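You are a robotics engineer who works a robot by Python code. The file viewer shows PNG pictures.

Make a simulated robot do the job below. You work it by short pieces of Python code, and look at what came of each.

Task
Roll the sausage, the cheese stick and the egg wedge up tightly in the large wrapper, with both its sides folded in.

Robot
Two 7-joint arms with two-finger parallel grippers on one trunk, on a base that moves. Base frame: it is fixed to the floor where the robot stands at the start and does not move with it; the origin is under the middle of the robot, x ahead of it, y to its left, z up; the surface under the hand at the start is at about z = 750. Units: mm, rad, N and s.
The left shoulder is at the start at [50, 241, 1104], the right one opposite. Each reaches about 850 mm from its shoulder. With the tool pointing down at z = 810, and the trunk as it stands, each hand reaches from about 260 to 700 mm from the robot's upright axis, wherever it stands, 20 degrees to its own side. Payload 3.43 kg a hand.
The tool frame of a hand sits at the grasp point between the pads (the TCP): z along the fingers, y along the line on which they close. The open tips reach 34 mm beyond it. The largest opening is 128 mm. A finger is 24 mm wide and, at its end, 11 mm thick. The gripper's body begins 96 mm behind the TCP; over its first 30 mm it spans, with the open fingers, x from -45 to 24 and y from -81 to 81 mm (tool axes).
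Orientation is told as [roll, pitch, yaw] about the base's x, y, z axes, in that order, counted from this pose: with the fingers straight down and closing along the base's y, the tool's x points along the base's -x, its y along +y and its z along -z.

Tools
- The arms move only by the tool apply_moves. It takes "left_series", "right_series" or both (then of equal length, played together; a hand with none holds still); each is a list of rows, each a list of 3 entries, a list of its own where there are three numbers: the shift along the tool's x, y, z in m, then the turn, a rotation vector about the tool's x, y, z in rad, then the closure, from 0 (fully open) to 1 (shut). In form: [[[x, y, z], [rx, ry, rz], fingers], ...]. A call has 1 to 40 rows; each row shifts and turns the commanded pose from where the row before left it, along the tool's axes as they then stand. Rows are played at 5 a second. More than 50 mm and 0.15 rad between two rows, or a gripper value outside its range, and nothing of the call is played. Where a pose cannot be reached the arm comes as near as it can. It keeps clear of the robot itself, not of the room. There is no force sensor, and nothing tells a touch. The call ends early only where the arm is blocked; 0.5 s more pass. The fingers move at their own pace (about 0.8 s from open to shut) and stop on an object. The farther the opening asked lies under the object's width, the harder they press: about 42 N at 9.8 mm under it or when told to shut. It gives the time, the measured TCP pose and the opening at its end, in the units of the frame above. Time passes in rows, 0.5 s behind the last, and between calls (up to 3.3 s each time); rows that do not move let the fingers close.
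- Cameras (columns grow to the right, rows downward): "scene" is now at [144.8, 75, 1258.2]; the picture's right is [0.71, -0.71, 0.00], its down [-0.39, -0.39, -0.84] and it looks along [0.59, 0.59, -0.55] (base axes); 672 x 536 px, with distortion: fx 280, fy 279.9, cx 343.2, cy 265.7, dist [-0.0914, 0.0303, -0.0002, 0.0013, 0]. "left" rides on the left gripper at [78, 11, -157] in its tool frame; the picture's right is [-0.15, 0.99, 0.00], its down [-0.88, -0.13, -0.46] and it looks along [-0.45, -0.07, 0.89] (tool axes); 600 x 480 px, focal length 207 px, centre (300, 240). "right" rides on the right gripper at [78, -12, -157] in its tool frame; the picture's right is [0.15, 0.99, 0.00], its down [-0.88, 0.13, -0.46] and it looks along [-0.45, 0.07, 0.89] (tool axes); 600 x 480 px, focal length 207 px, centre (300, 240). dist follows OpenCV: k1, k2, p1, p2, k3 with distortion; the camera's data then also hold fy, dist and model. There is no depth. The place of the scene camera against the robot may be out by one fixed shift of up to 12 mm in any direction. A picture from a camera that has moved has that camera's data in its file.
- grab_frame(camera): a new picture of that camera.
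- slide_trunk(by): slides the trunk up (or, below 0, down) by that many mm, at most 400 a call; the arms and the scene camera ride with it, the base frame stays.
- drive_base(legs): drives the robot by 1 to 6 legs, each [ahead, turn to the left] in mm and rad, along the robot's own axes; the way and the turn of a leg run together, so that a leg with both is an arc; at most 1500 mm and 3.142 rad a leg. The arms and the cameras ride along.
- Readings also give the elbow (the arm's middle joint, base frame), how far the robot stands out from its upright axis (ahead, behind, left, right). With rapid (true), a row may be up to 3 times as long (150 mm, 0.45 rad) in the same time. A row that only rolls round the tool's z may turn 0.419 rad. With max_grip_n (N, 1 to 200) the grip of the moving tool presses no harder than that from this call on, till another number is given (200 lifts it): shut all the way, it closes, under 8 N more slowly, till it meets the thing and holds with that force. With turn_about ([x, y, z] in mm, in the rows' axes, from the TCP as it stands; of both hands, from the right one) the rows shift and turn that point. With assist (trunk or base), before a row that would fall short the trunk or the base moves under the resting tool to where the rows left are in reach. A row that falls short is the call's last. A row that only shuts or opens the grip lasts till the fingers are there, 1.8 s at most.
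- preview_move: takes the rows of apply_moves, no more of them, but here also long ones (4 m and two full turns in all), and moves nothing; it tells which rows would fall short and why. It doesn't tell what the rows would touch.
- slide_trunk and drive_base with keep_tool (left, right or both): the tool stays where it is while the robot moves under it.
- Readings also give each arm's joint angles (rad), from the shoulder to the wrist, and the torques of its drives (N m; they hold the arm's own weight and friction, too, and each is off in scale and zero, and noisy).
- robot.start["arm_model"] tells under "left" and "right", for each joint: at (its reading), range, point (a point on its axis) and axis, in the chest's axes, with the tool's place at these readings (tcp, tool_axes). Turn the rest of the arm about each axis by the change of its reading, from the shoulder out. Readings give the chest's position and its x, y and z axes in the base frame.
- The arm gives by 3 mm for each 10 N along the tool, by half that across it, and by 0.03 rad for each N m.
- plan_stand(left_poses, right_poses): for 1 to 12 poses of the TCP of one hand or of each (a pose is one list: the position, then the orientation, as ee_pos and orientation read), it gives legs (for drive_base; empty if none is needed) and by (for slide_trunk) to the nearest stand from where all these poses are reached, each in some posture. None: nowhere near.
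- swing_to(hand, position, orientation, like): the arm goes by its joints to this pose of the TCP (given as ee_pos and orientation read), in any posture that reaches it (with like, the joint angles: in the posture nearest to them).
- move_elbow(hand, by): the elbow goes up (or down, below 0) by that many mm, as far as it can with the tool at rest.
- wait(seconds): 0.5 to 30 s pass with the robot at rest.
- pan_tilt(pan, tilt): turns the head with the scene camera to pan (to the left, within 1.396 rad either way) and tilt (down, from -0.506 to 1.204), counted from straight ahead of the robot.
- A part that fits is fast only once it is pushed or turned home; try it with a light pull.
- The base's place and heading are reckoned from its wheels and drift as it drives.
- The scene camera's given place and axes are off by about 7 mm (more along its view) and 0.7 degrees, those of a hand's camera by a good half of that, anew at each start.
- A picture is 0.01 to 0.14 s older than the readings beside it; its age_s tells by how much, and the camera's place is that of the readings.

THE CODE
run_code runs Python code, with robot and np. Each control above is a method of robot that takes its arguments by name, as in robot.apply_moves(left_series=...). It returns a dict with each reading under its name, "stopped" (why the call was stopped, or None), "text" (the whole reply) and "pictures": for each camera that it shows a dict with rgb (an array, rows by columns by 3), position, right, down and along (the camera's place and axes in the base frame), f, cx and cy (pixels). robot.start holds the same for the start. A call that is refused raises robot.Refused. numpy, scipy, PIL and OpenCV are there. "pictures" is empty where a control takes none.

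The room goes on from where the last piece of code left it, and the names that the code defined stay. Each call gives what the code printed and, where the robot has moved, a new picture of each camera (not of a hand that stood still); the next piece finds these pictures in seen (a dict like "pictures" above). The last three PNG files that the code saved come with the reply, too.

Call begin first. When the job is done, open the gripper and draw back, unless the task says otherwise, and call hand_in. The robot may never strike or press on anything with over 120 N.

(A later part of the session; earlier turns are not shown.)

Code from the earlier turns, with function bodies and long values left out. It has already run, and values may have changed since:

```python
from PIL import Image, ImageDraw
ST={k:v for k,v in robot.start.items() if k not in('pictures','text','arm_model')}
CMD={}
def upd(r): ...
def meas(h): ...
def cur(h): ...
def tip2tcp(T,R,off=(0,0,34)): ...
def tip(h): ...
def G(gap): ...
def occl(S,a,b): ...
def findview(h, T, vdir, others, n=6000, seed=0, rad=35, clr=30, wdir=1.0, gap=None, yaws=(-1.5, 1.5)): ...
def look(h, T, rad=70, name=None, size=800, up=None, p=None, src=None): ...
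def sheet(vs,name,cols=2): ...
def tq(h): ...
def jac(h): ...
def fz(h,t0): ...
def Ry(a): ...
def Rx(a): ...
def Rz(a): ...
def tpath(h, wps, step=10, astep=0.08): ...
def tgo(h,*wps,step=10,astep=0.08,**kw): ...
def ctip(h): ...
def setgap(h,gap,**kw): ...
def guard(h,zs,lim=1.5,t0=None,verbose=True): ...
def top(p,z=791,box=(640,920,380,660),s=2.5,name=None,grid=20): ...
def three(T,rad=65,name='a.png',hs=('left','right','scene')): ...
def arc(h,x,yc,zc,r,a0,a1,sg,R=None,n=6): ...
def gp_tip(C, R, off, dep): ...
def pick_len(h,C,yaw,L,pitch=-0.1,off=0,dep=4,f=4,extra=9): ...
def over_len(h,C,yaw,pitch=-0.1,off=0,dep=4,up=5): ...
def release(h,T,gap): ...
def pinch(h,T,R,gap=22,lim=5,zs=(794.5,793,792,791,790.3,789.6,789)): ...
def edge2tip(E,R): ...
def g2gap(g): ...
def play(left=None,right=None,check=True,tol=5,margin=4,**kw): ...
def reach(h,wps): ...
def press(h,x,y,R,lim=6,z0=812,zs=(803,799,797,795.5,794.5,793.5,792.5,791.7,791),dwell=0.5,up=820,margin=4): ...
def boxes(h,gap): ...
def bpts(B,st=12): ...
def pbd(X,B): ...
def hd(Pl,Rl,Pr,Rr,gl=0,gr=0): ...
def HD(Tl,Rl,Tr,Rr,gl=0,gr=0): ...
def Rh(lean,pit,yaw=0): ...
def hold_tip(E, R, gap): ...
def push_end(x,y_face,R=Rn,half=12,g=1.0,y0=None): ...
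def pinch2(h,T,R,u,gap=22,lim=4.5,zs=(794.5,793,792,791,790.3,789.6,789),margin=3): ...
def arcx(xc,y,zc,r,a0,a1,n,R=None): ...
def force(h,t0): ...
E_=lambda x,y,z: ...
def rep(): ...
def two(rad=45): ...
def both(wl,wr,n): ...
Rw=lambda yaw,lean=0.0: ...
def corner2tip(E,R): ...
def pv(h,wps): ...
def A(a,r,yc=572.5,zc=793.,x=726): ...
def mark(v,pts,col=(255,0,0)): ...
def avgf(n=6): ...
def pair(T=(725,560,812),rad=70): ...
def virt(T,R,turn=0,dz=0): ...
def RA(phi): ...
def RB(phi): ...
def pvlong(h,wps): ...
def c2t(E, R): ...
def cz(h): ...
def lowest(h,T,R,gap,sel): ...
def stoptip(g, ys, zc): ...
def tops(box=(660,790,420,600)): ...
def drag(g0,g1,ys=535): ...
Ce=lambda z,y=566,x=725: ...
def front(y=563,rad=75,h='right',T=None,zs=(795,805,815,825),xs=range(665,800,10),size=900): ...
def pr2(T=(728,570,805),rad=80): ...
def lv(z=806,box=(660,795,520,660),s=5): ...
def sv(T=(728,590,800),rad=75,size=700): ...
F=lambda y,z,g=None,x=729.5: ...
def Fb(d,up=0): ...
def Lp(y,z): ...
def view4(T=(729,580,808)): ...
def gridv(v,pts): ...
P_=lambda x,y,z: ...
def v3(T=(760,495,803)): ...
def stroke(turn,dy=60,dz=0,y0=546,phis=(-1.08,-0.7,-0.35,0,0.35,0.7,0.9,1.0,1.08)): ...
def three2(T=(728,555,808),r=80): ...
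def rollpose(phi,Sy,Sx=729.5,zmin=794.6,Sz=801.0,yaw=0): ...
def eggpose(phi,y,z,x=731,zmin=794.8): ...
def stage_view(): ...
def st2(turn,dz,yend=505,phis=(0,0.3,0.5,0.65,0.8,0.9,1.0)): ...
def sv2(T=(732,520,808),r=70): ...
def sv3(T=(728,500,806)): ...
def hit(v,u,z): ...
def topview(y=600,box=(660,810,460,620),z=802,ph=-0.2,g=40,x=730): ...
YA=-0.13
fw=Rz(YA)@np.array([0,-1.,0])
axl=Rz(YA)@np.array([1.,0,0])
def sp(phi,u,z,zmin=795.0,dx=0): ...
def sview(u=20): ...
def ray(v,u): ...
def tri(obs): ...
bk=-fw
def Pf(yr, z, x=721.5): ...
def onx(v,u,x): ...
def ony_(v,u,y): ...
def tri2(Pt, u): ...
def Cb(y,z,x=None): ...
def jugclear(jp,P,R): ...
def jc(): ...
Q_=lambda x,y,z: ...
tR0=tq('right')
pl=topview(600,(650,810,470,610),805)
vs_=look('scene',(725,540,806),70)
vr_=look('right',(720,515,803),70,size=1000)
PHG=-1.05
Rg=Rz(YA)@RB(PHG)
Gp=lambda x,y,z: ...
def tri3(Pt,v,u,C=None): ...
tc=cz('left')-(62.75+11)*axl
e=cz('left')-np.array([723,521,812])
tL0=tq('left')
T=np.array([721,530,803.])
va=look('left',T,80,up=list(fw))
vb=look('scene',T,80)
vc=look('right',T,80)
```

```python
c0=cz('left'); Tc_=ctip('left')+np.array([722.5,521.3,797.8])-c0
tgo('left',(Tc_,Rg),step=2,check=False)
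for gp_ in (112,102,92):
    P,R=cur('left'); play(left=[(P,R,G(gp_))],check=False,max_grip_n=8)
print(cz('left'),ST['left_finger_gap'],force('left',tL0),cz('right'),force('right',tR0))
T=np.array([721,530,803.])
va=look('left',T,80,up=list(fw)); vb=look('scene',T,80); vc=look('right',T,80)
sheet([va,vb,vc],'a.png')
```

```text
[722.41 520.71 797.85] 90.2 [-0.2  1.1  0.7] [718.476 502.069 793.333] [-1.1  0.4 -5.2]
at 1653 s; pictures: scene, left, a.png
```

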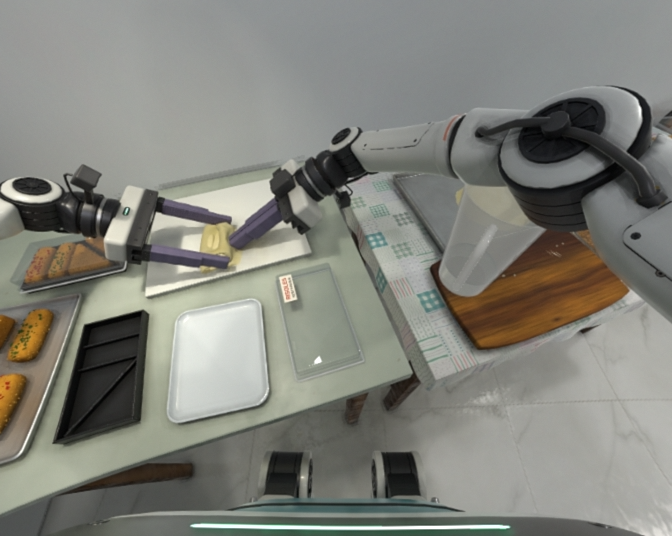

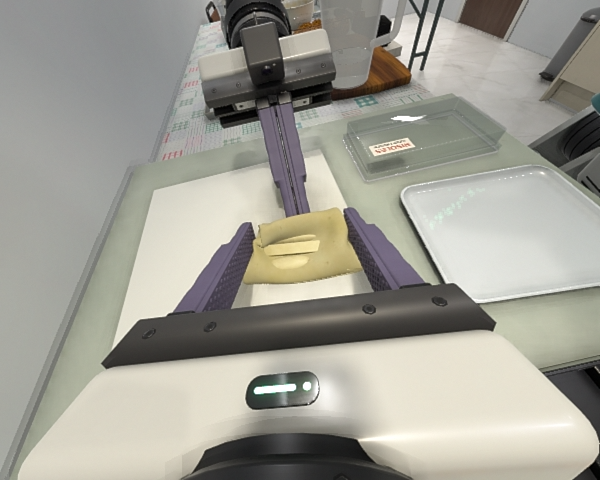

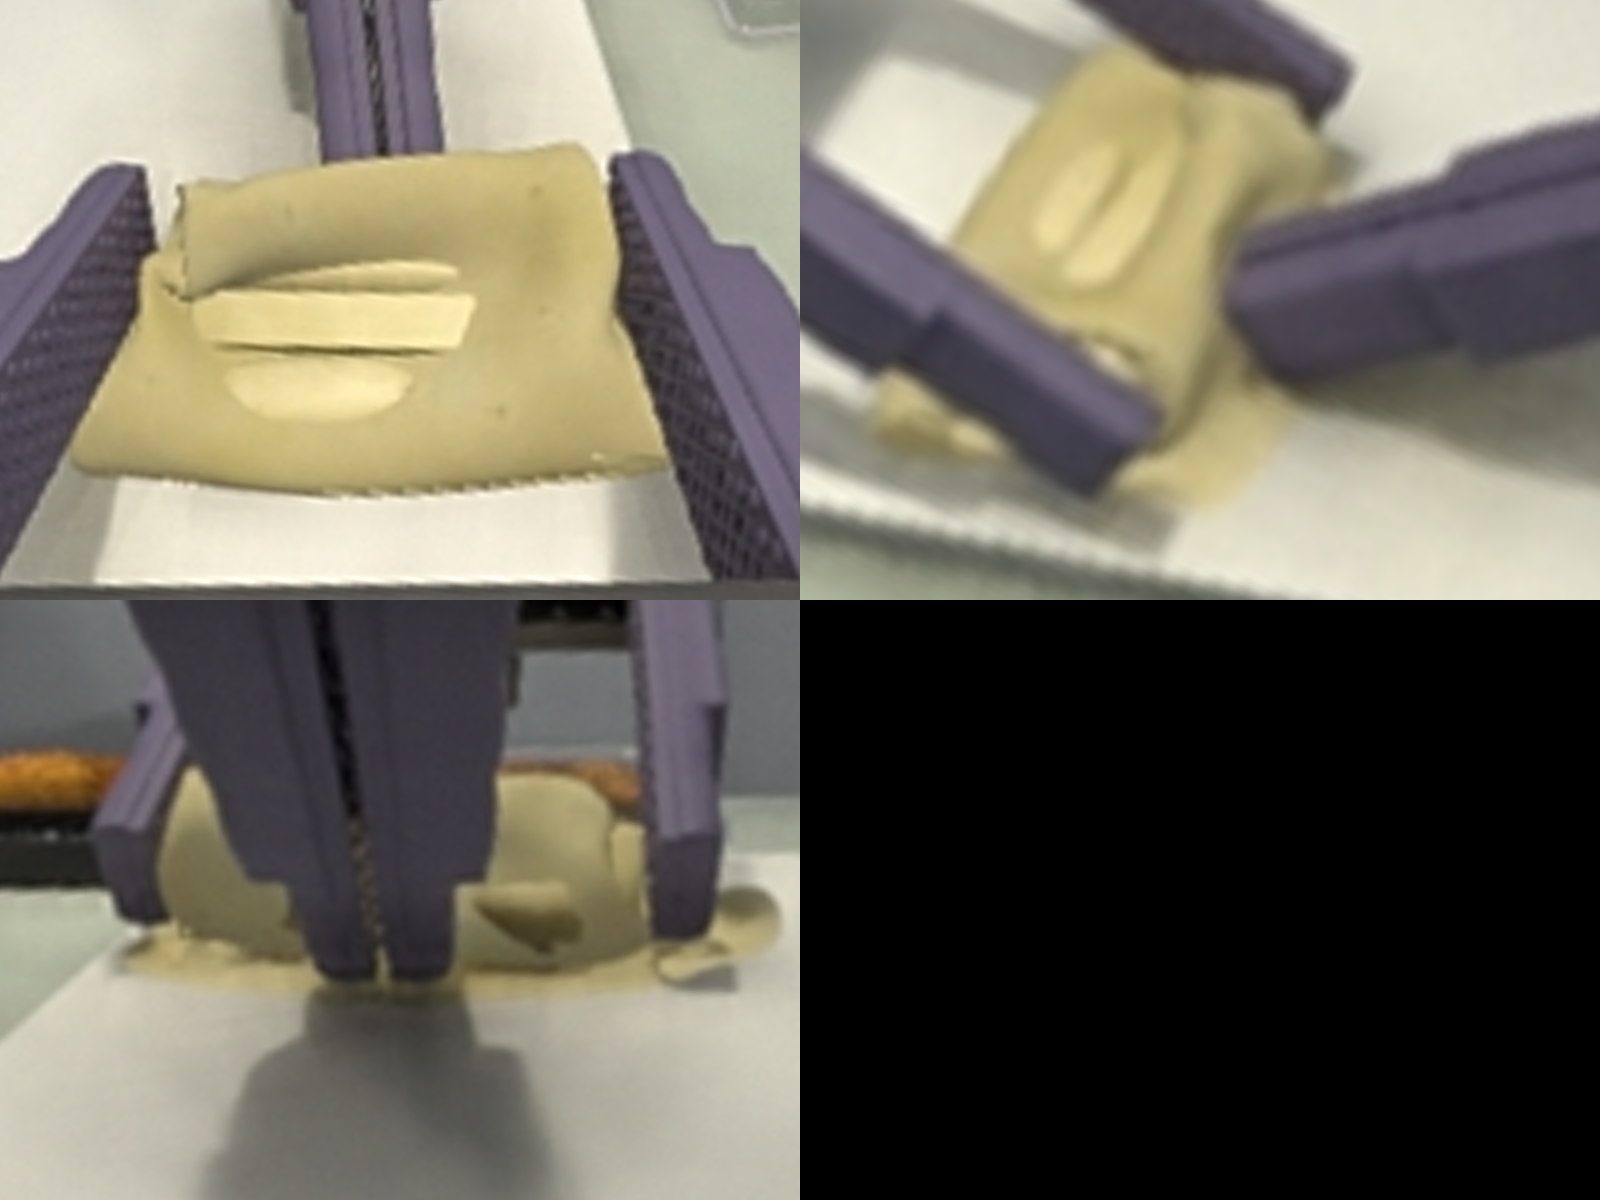

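```python
P,R=cur('left'); play(left=[(P,R,G(83))],check=False,max_grip_n=5); print(ST['left_finger_gap'])
play(left=[(P,R,G(60))],check=False,max_grip_n=5); print(ST['left_finger_gap'])
upd(robot.wait(seconds=1.0))
print(cz('left'),ST['left_finger_gap'],force('left',tL0),cz('right'),force('right',tR0))
T=np.array([721,530,803.])
va=look('left',T,80,up=list(fw)); vb=look('scene',T,80); vc=look('right',T,80)
sheet([va,vb,vc],'a.png')
```

```text
83.1
75.3
[722.255 520.899 797.804] 75.3 [ 0.2 -0.  -0.3] [718.476 502.069 793.233] [-0.1  0.2 -5.7]
at 1661 s; pictures: scene, left, a.png
```

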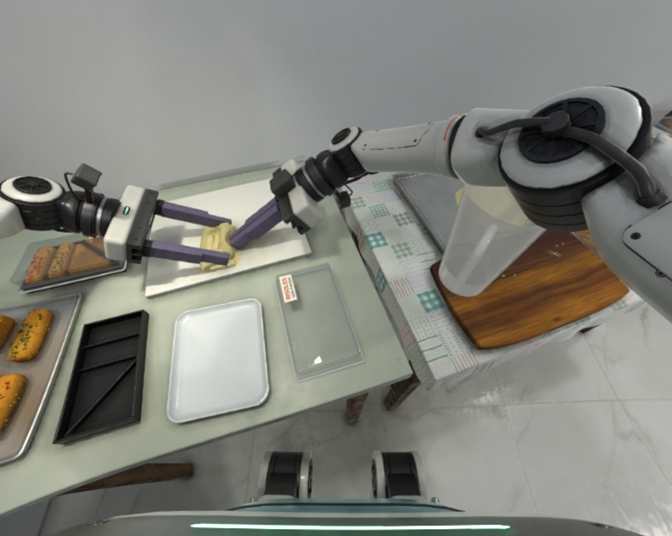

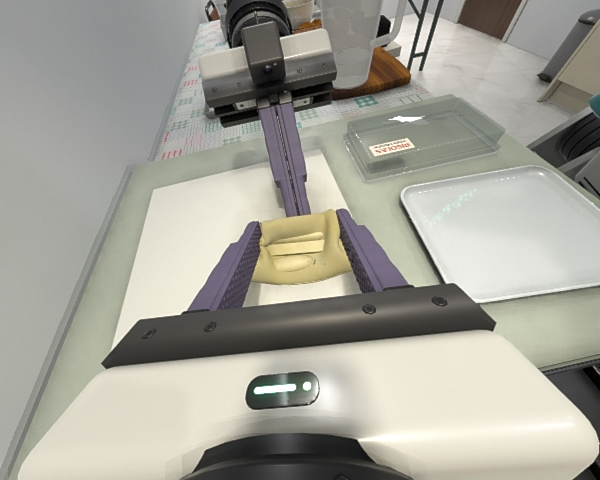

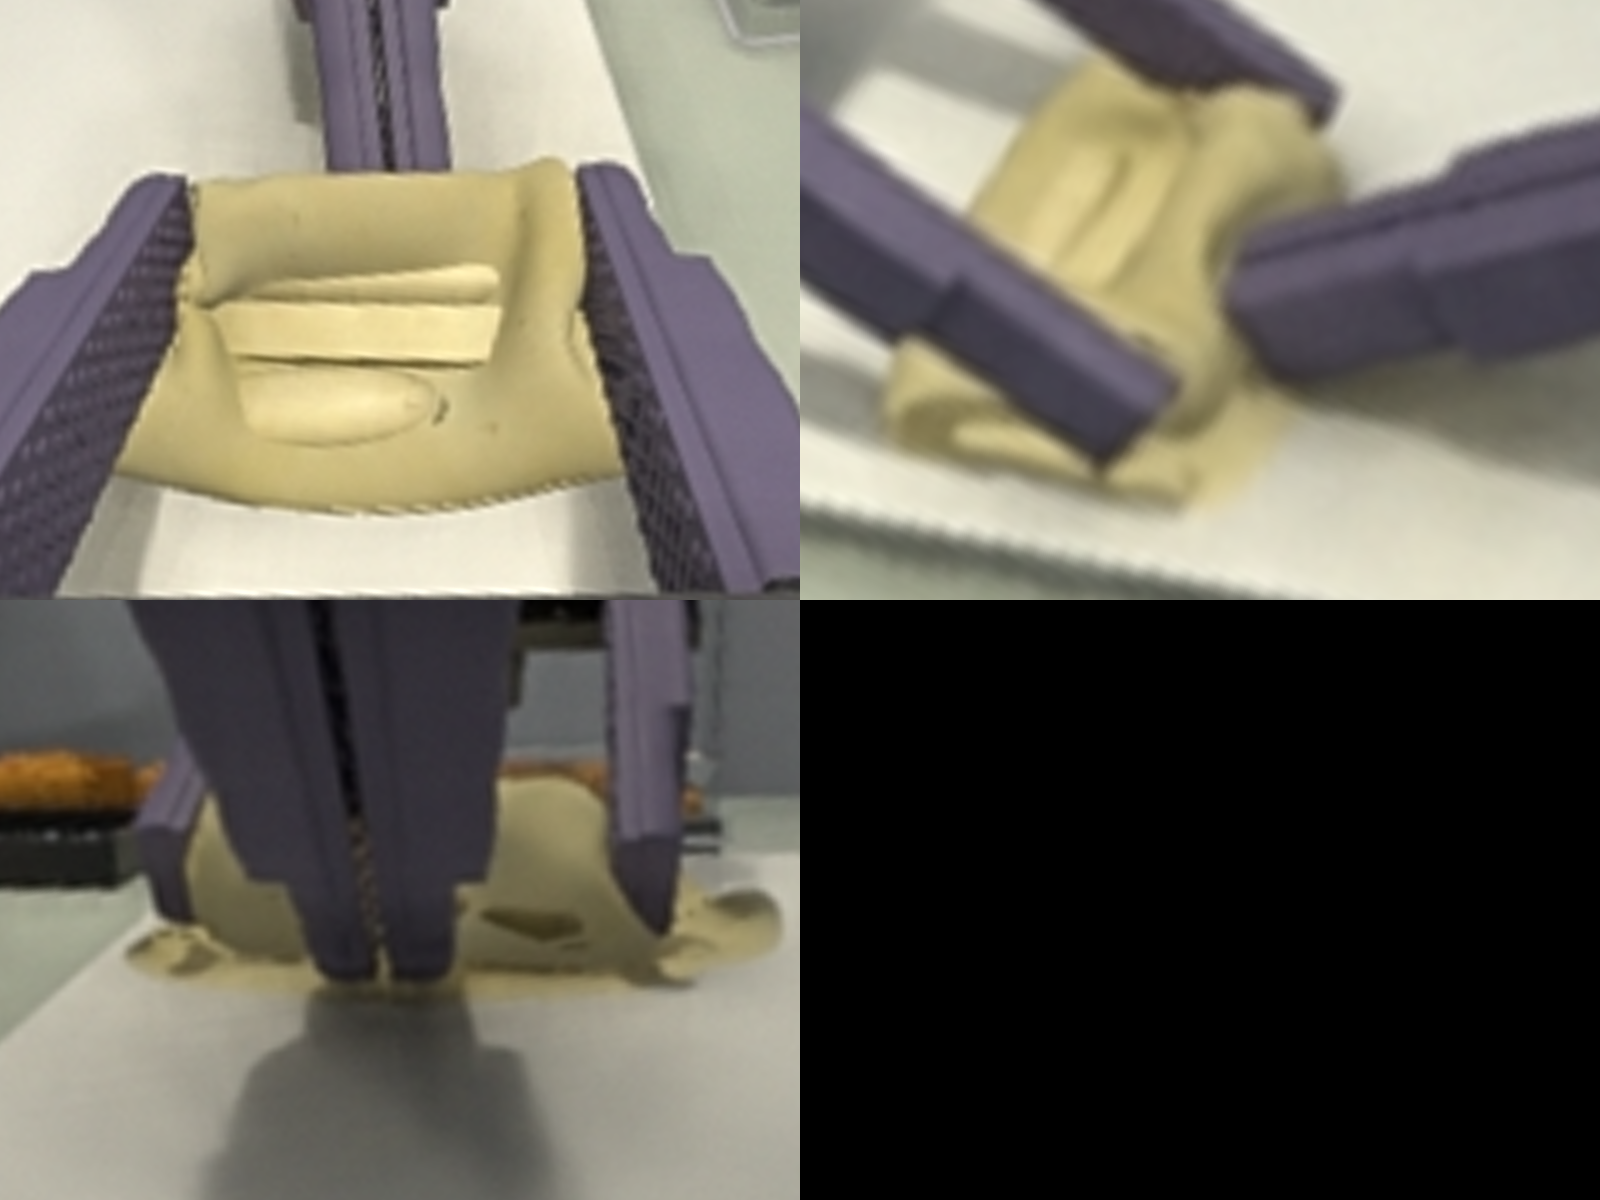

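```python
S0=np.array([722.4,523.3,803.5]); Pm,Rm=meas('left'); SL=Rm.T@(S0-tip('left')); print(SL)
Tg0=ctip('left').copy(); tL0=tq('left'); tR1=tq('right')
def pull(d,z=1.0,step=1.5):
    tgo('left',(Tg0+d*bk+np.array([0,0,z]),Rg),step=step,check=False)
    S=tip('left')+meas('left')[1]@SL
    print('d',d,'S',np.round(S,1),'gap',ST['left_finger_gap'],'FL',force('left',tL0),'FR',force('right',tR1),np.round(cz('right'),1))
    return S
def v3(T,rad=80,name='a.png'):
    global va,vb,vc
    va=look('left',T,rad,up=list(fw)); vb=look('scene',T,rad); vc=look('right',T,rad)
    sheet([va,vb,vc],name)
pull(1); S=pull(14); v3(S+8*bk)
```

```text
[-8.268  0.216 -4.925]
d 1 S [722.8 523.7 803.3] gap 75.3 FL [-0.6  1.   0.9] FR [-0.1  0.5  0.6] [718.5 502.1 793.2]
d 14 S [724.5 536.7 804.6] gap 75.3 FL [-0.8  1.3  0.2] FR [-0.3  0.4  0.3] [718.5 502.2 793.2]
at 1663 s; pictures: scene, left, a.png
```

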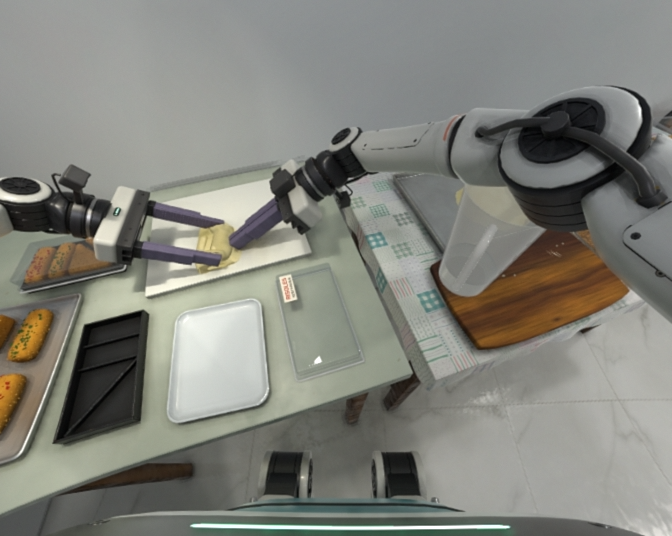

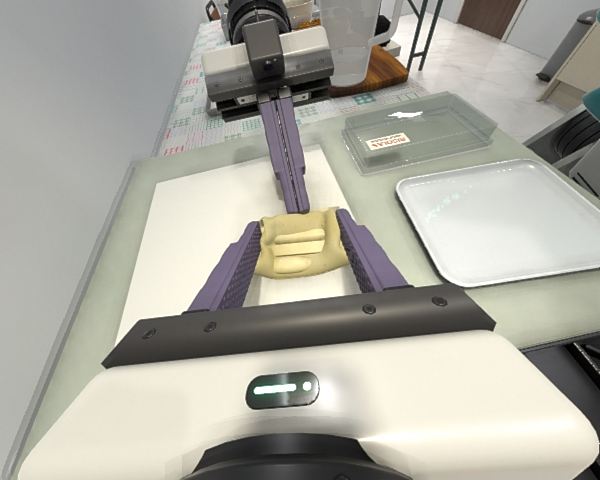

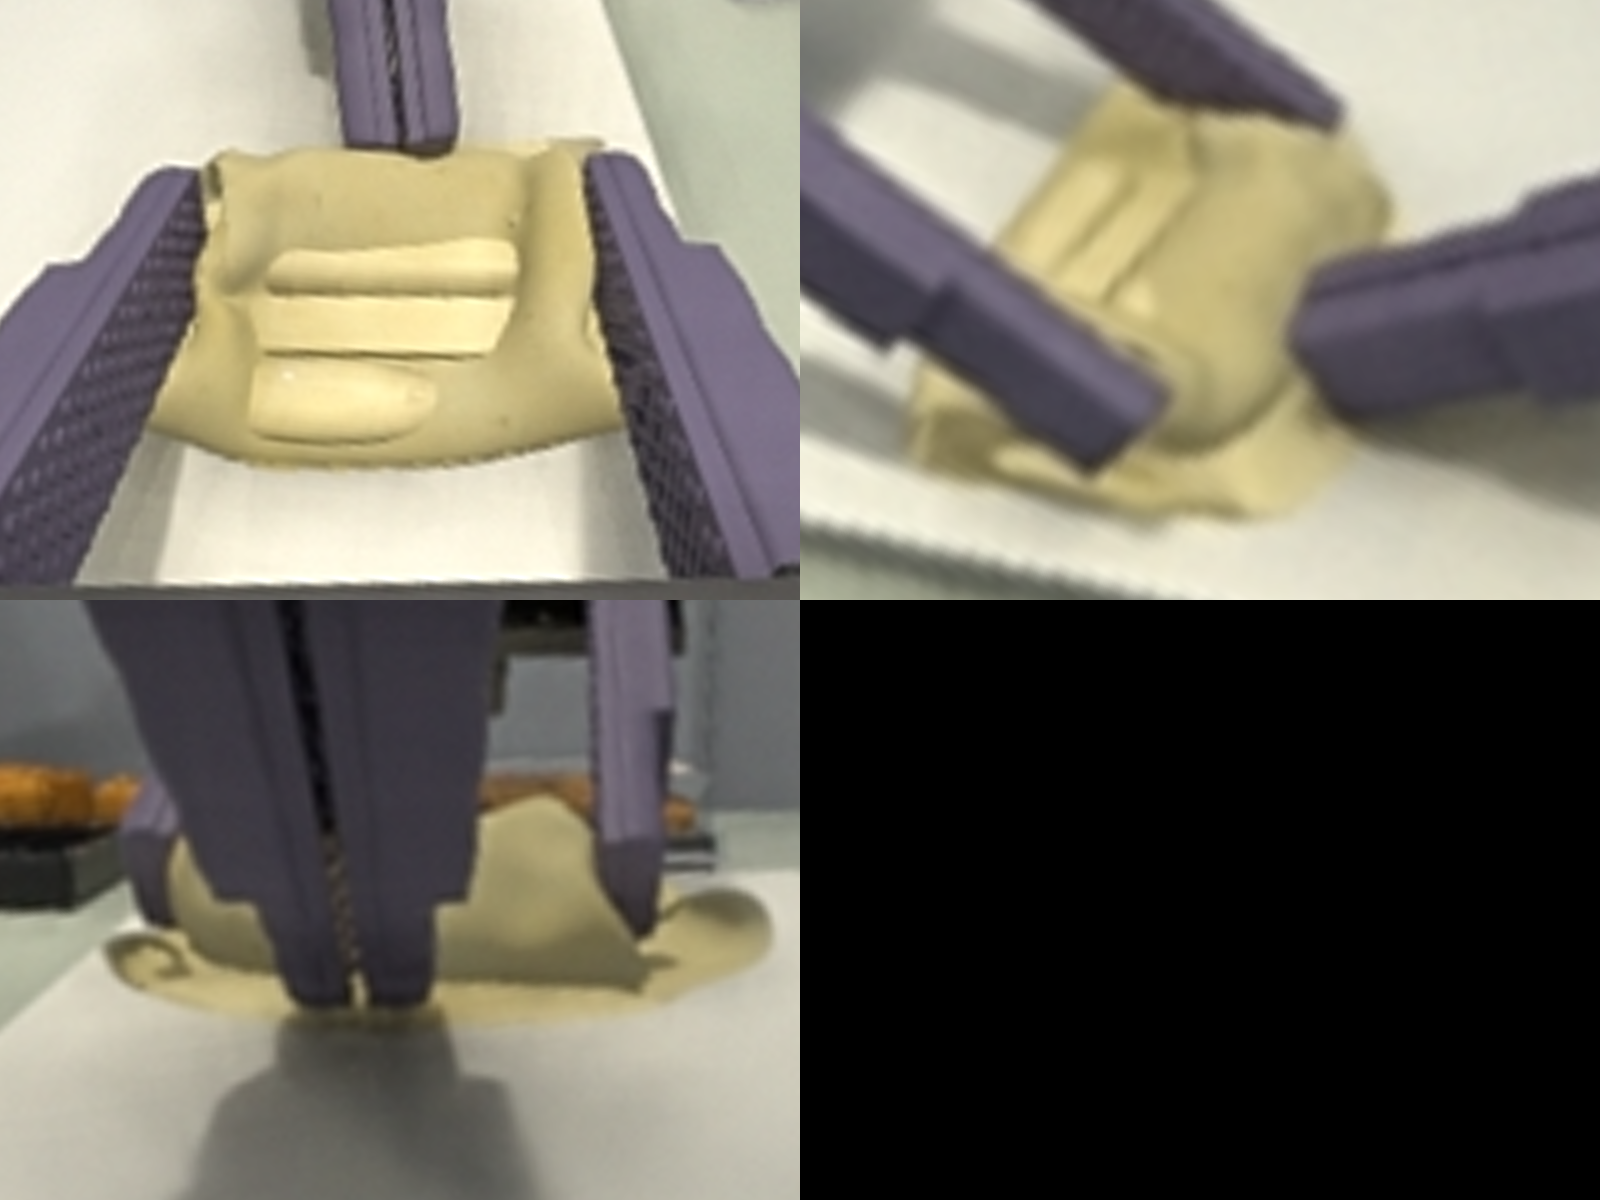

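```python
pull(20); S=pull(26); v3(S+2*bk)
```

```text
d 20 S [725.2 542.6 804.7] gap 75.3 FL [-0.1  1.7  0.1] FR [-0.2  0.5  0.3] [718.5 502.2 793.2]
d 26 S [726.9 548.3 804.4] gap 75.3 FL [-0.2  1.5 -0.1] FR [-0.7 -0.5  1. ] [718.5 502.2 793.2]
at 1666 s; pictures: scene, left, a.png
```

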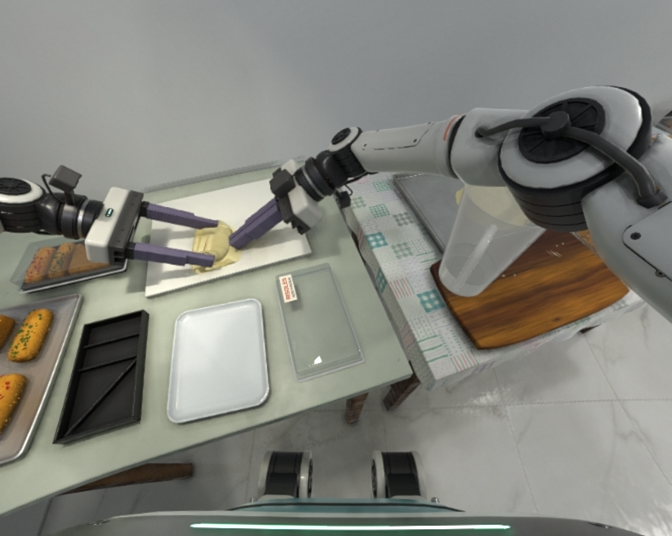

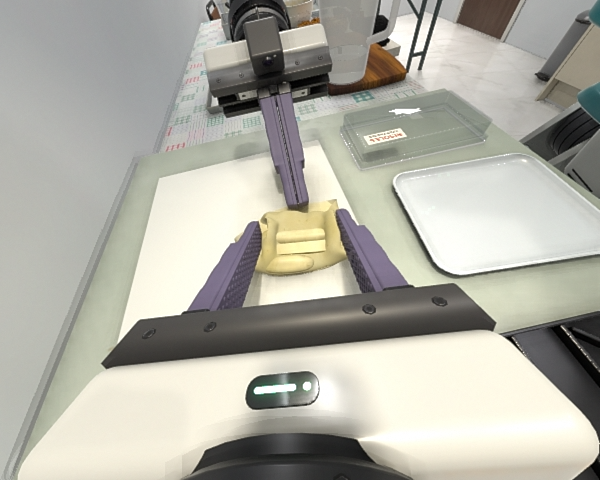

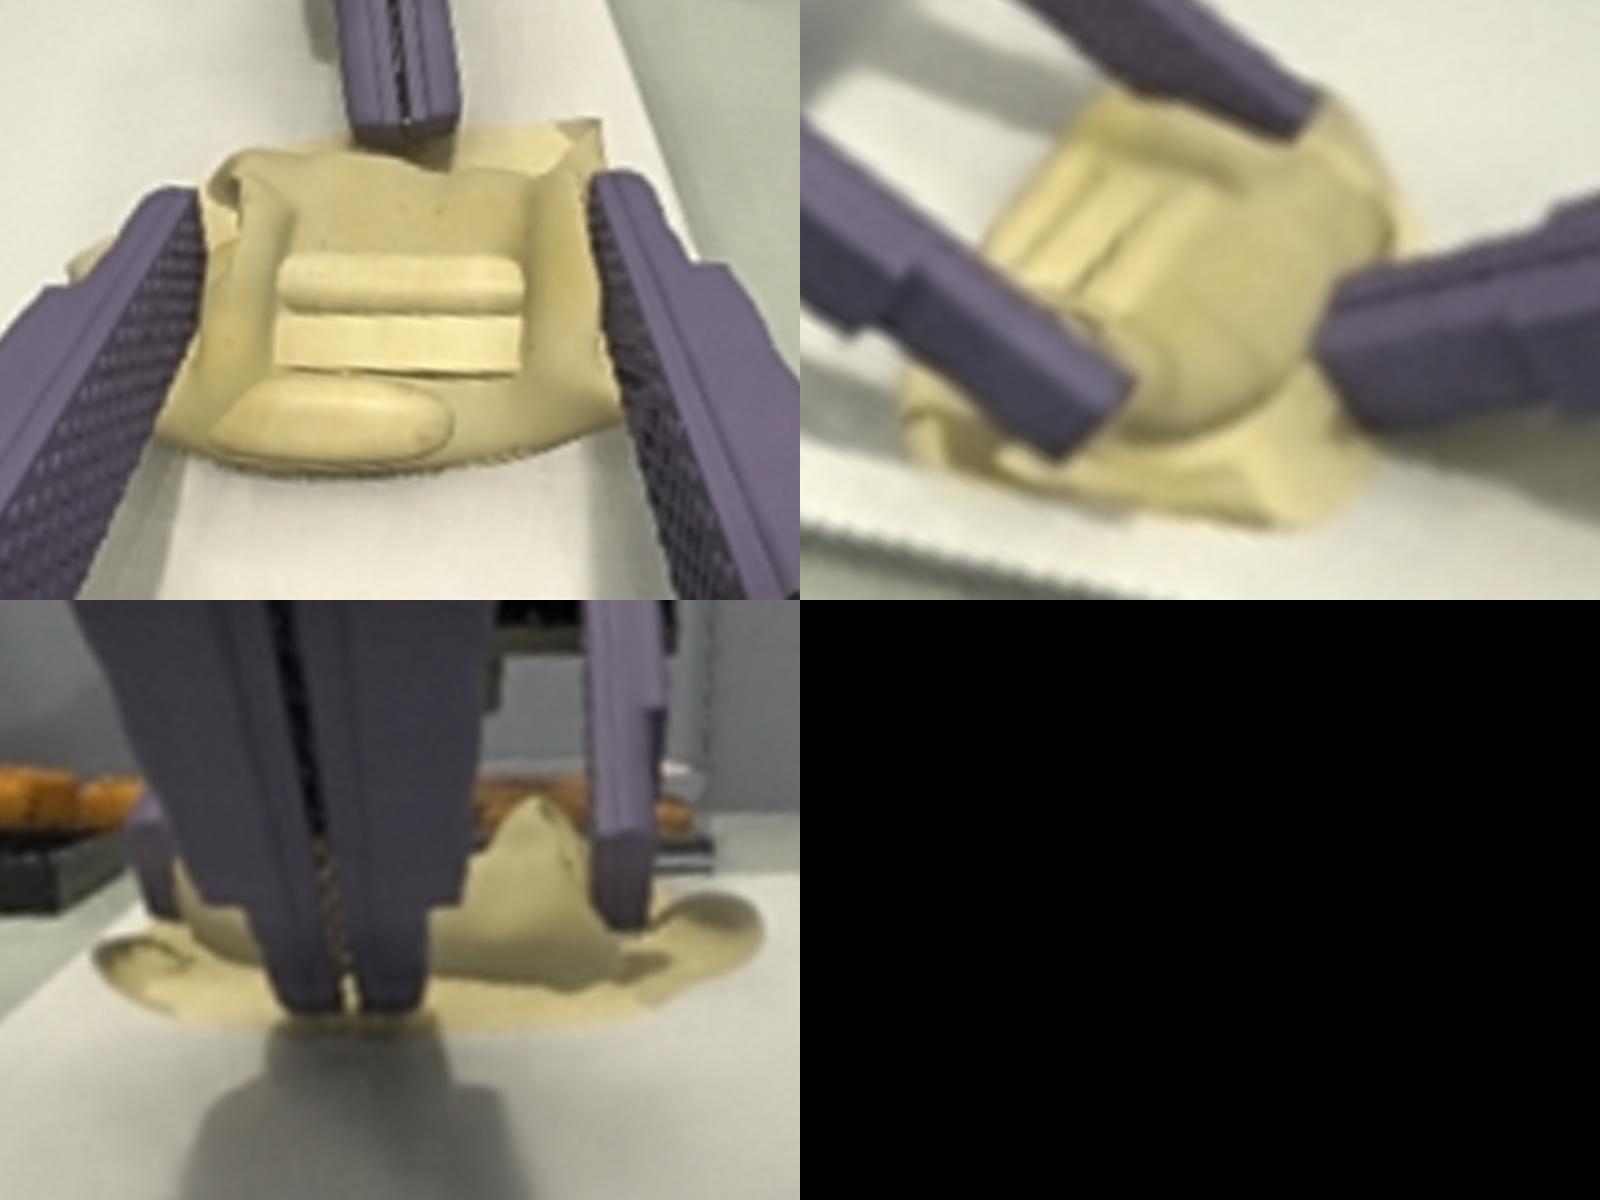

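```python
def avq(n=4):
    A_=[];B_=[]
    for i in range(n):
        upd(robot.wait(seconds=0.5)); A_.append(tq('left')); B_.append(tq('right'))
    return np.mean(A_,0),np.mean(B_,0)
def fo(h,t1,t0):
    J=jac(h)[:,:3]; return np.round(np.linalg.lstsq(J,t1-t0,rcond=None)[0],2)
l1,r1=avq(); print(fo('left',l1,tL0),fo('right',r1,tR1))
print('loop front',[hit(va,u,806) for u in [(300,152),(400,160),(500,172)]],'sausage',hit(va,(400,280),812),'egg',hit(va,(340,420),806))
S=pull(32); l2,r2=avq(); print(fo('left',l2,l1),fo('right',r2,r1))
v3(S+2*bk)
print('loop front',[hit(va,u,806) for u in [(300,152),(400,160),(500,172)]])
```

```text
[-0.05  0.88  0.1 ] [-0.58 -0.33  0.9 ]
loop front [array([743.9, 508.8, 806. ]), array([722.5, 515.1, 806. ]), array([701.8, 522.4, 806. ])] sausage [726.8 550.7 812. ] egg [741.6 575.9 806. ]
d 32 S [726.3 552.7 804.8] gap 75.3 FL [0.  1.8 0.2] FR [-0.4 -0.2  0.7] [718.5 502.3 793.2]
[ 0.01  0.24 -0.09] [-0.4  -0.22  0.16]
loop front [array([743.4, 512.5, 806. ]), array([721.8, 518.8, 806. ]), array([701.1, 526.1, 806. ])]
at 1672 s; pictures: scene, left, a.png
```

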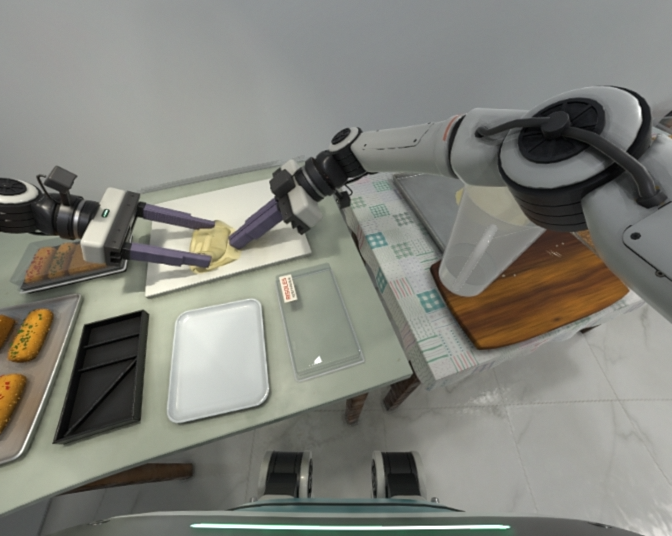

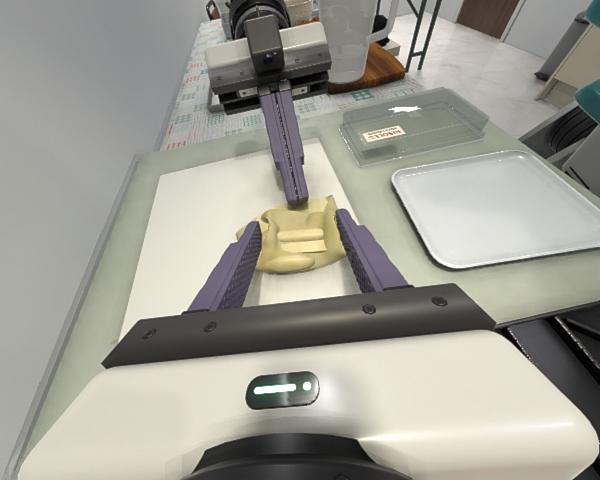

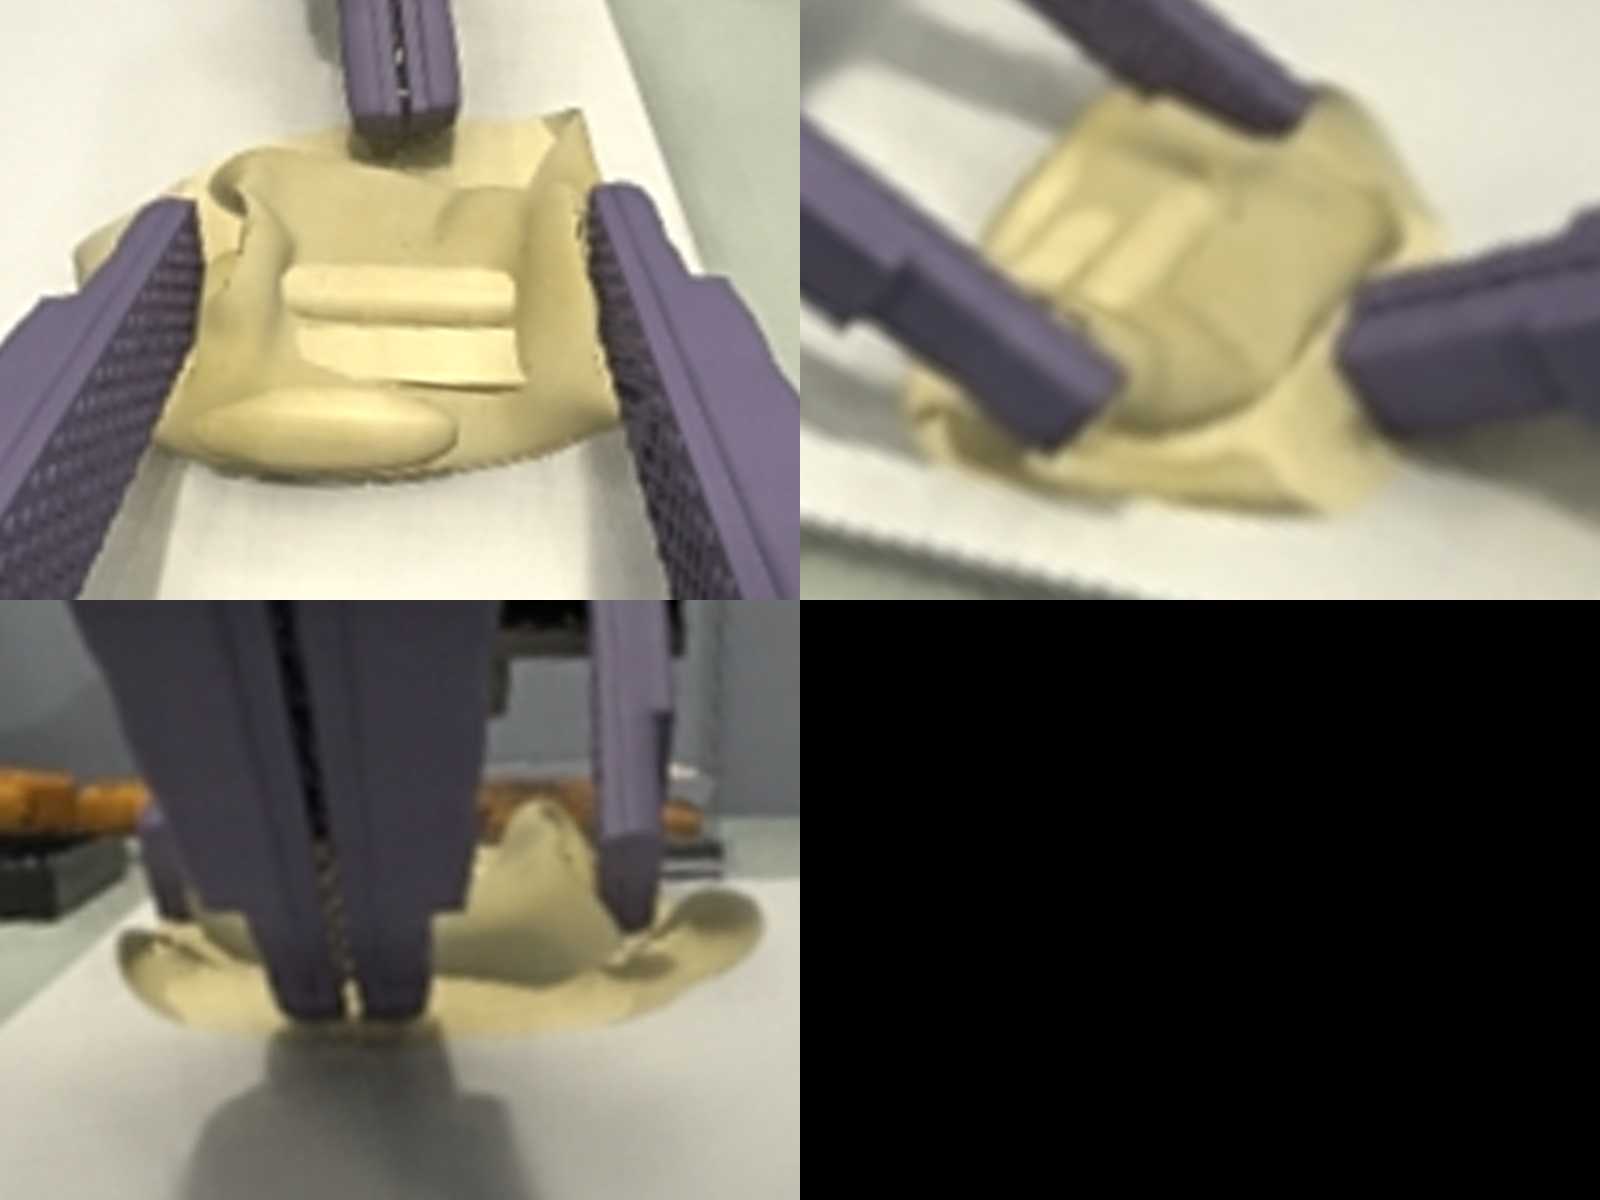

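```python
pull(27,0.3)
P,R=cur('left'); play(left=[(P,R,G(84))],check=False,max_grip_n=200); play(left=[(P,R,G(100))],check=False,max_grip_n=200)
T=ctip('left'); tgo('left',(T+np.array([0,0,12]),Rg,G(108)),(T+np.array([0,0,40]),Rg,G(108)),step=6,check=False)
v3(np.array([727,550,803.]),80,'c.png')
CMD.pop('left')
pl=topview(625,(650,810,480,620),805)
```

```text
d 27 S [725.7 549.5 804.1] gap 75.3 FL [-0.6  1.6  0.9] FR [-0.7 -0.6  1.4] [718.5 502.3 793.2]
[ 717.858  584.448 1058.944]
at 1683 s; pictures: scene, left, c.png, b.png, a.png
```

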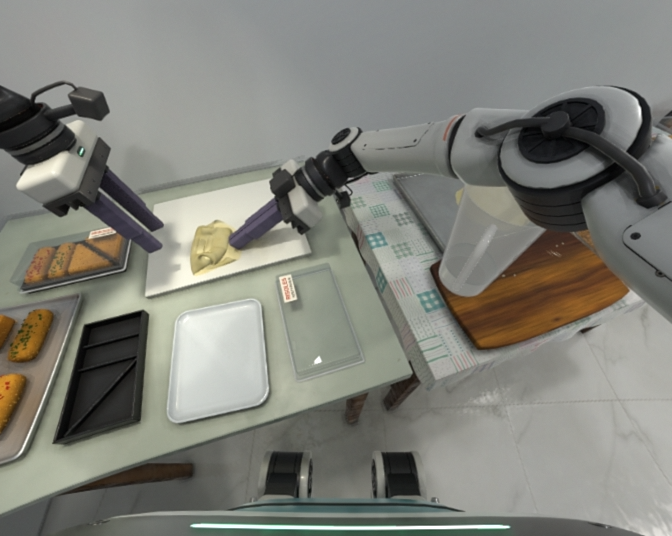

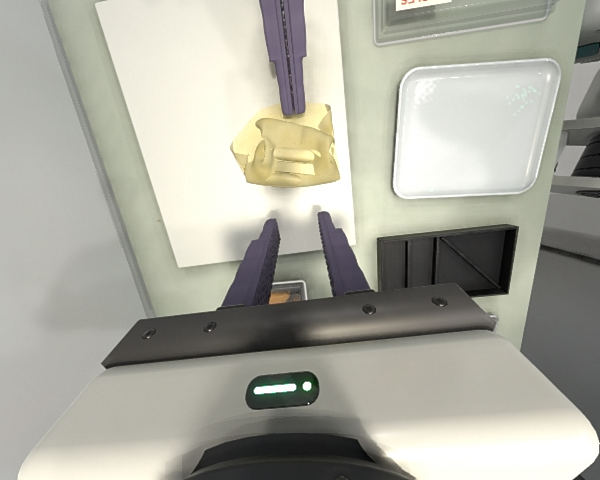

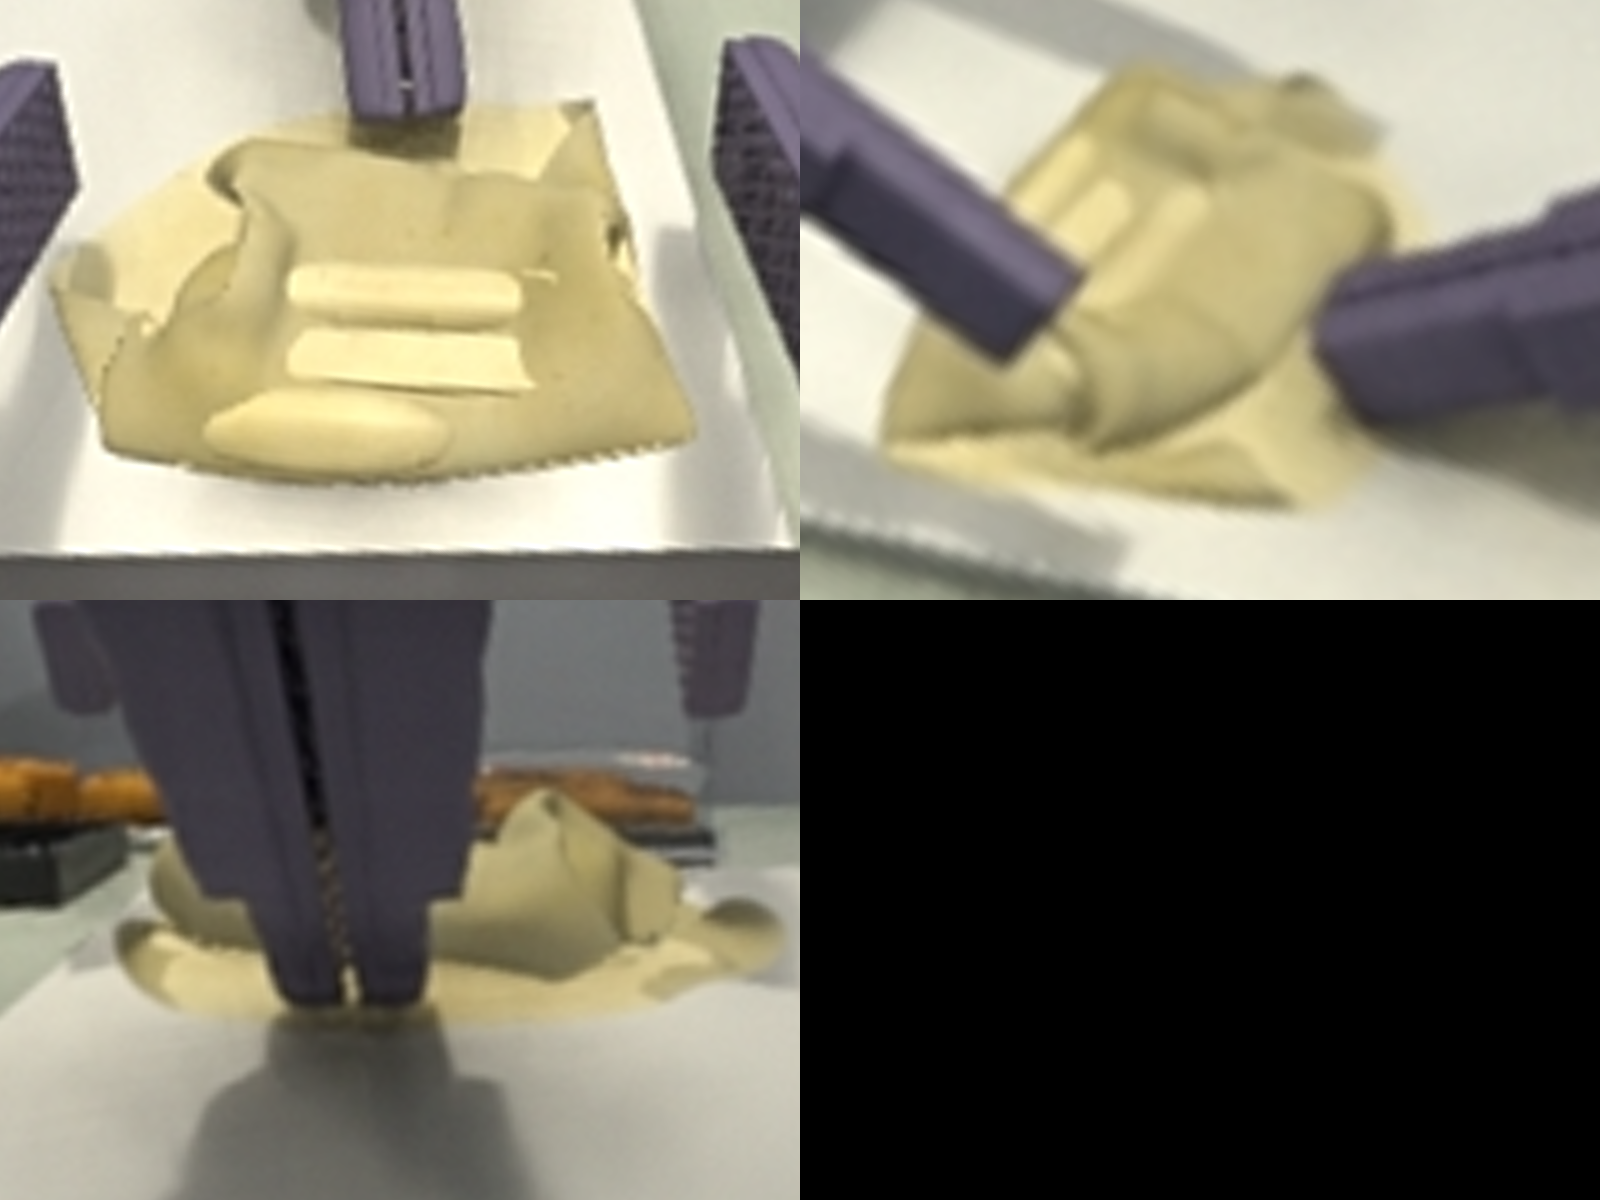

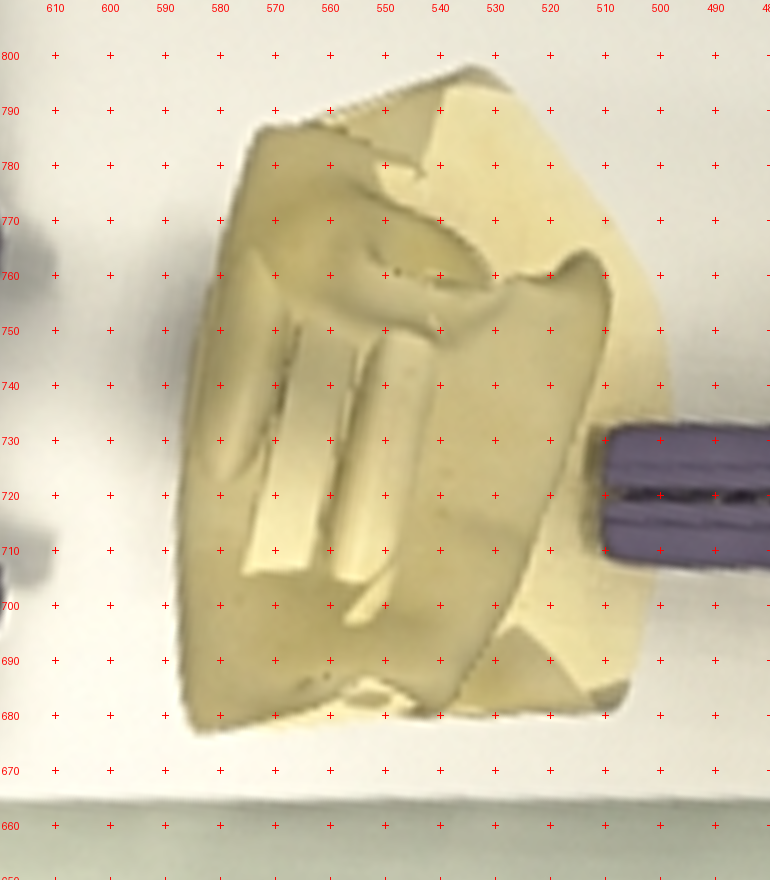

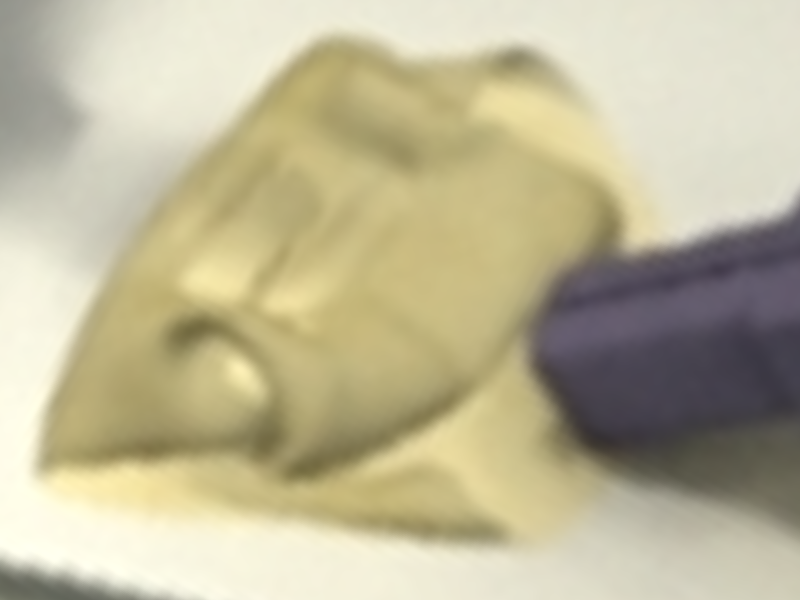

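```python
def RU(yaw,ph=-0.4): return Rz(yaw)@RB(ph)
def Cu(x,y,z,yaw,gap=None,ph=-0.4):
    R=RU(yaw,ph); return (c2t([x,y,z],R),R,None if gap is None else G(gap))
for args in [(725.5,513,797.5,-0.35,42),(725.5,513,815,-0.35,42),(727,527,797.5,-0.25,40),(727,538,797.5,-0.15,34)]:
    T,R,g=Cu(*args); print(round(hd(tip2tcp(T,R),R,*meas('right'),args[4],0),1))
print(pvlong('left',[Cu(726,540,850,-0.3)[:2],Cu(725.5,513,797.5,-0.35)[:2],Cu(727,555,797.5,-0.13)[:2]]))
tgo('left',Cu(726,530,850,-0.3,42),Cu(725.5,513,832,-0.35,42),step=12,max_grip_n=200)
e=cz('left')-np.array([725.5,513,832]); print(e)
v3(np.array([724,525,803.]),70)
```

```text
2.2
0.7
4.1
5.6
every row is in reach
[ 0.302 -0.429 -0.578]
at 1686 s; pictures: scene, left, a.png
```

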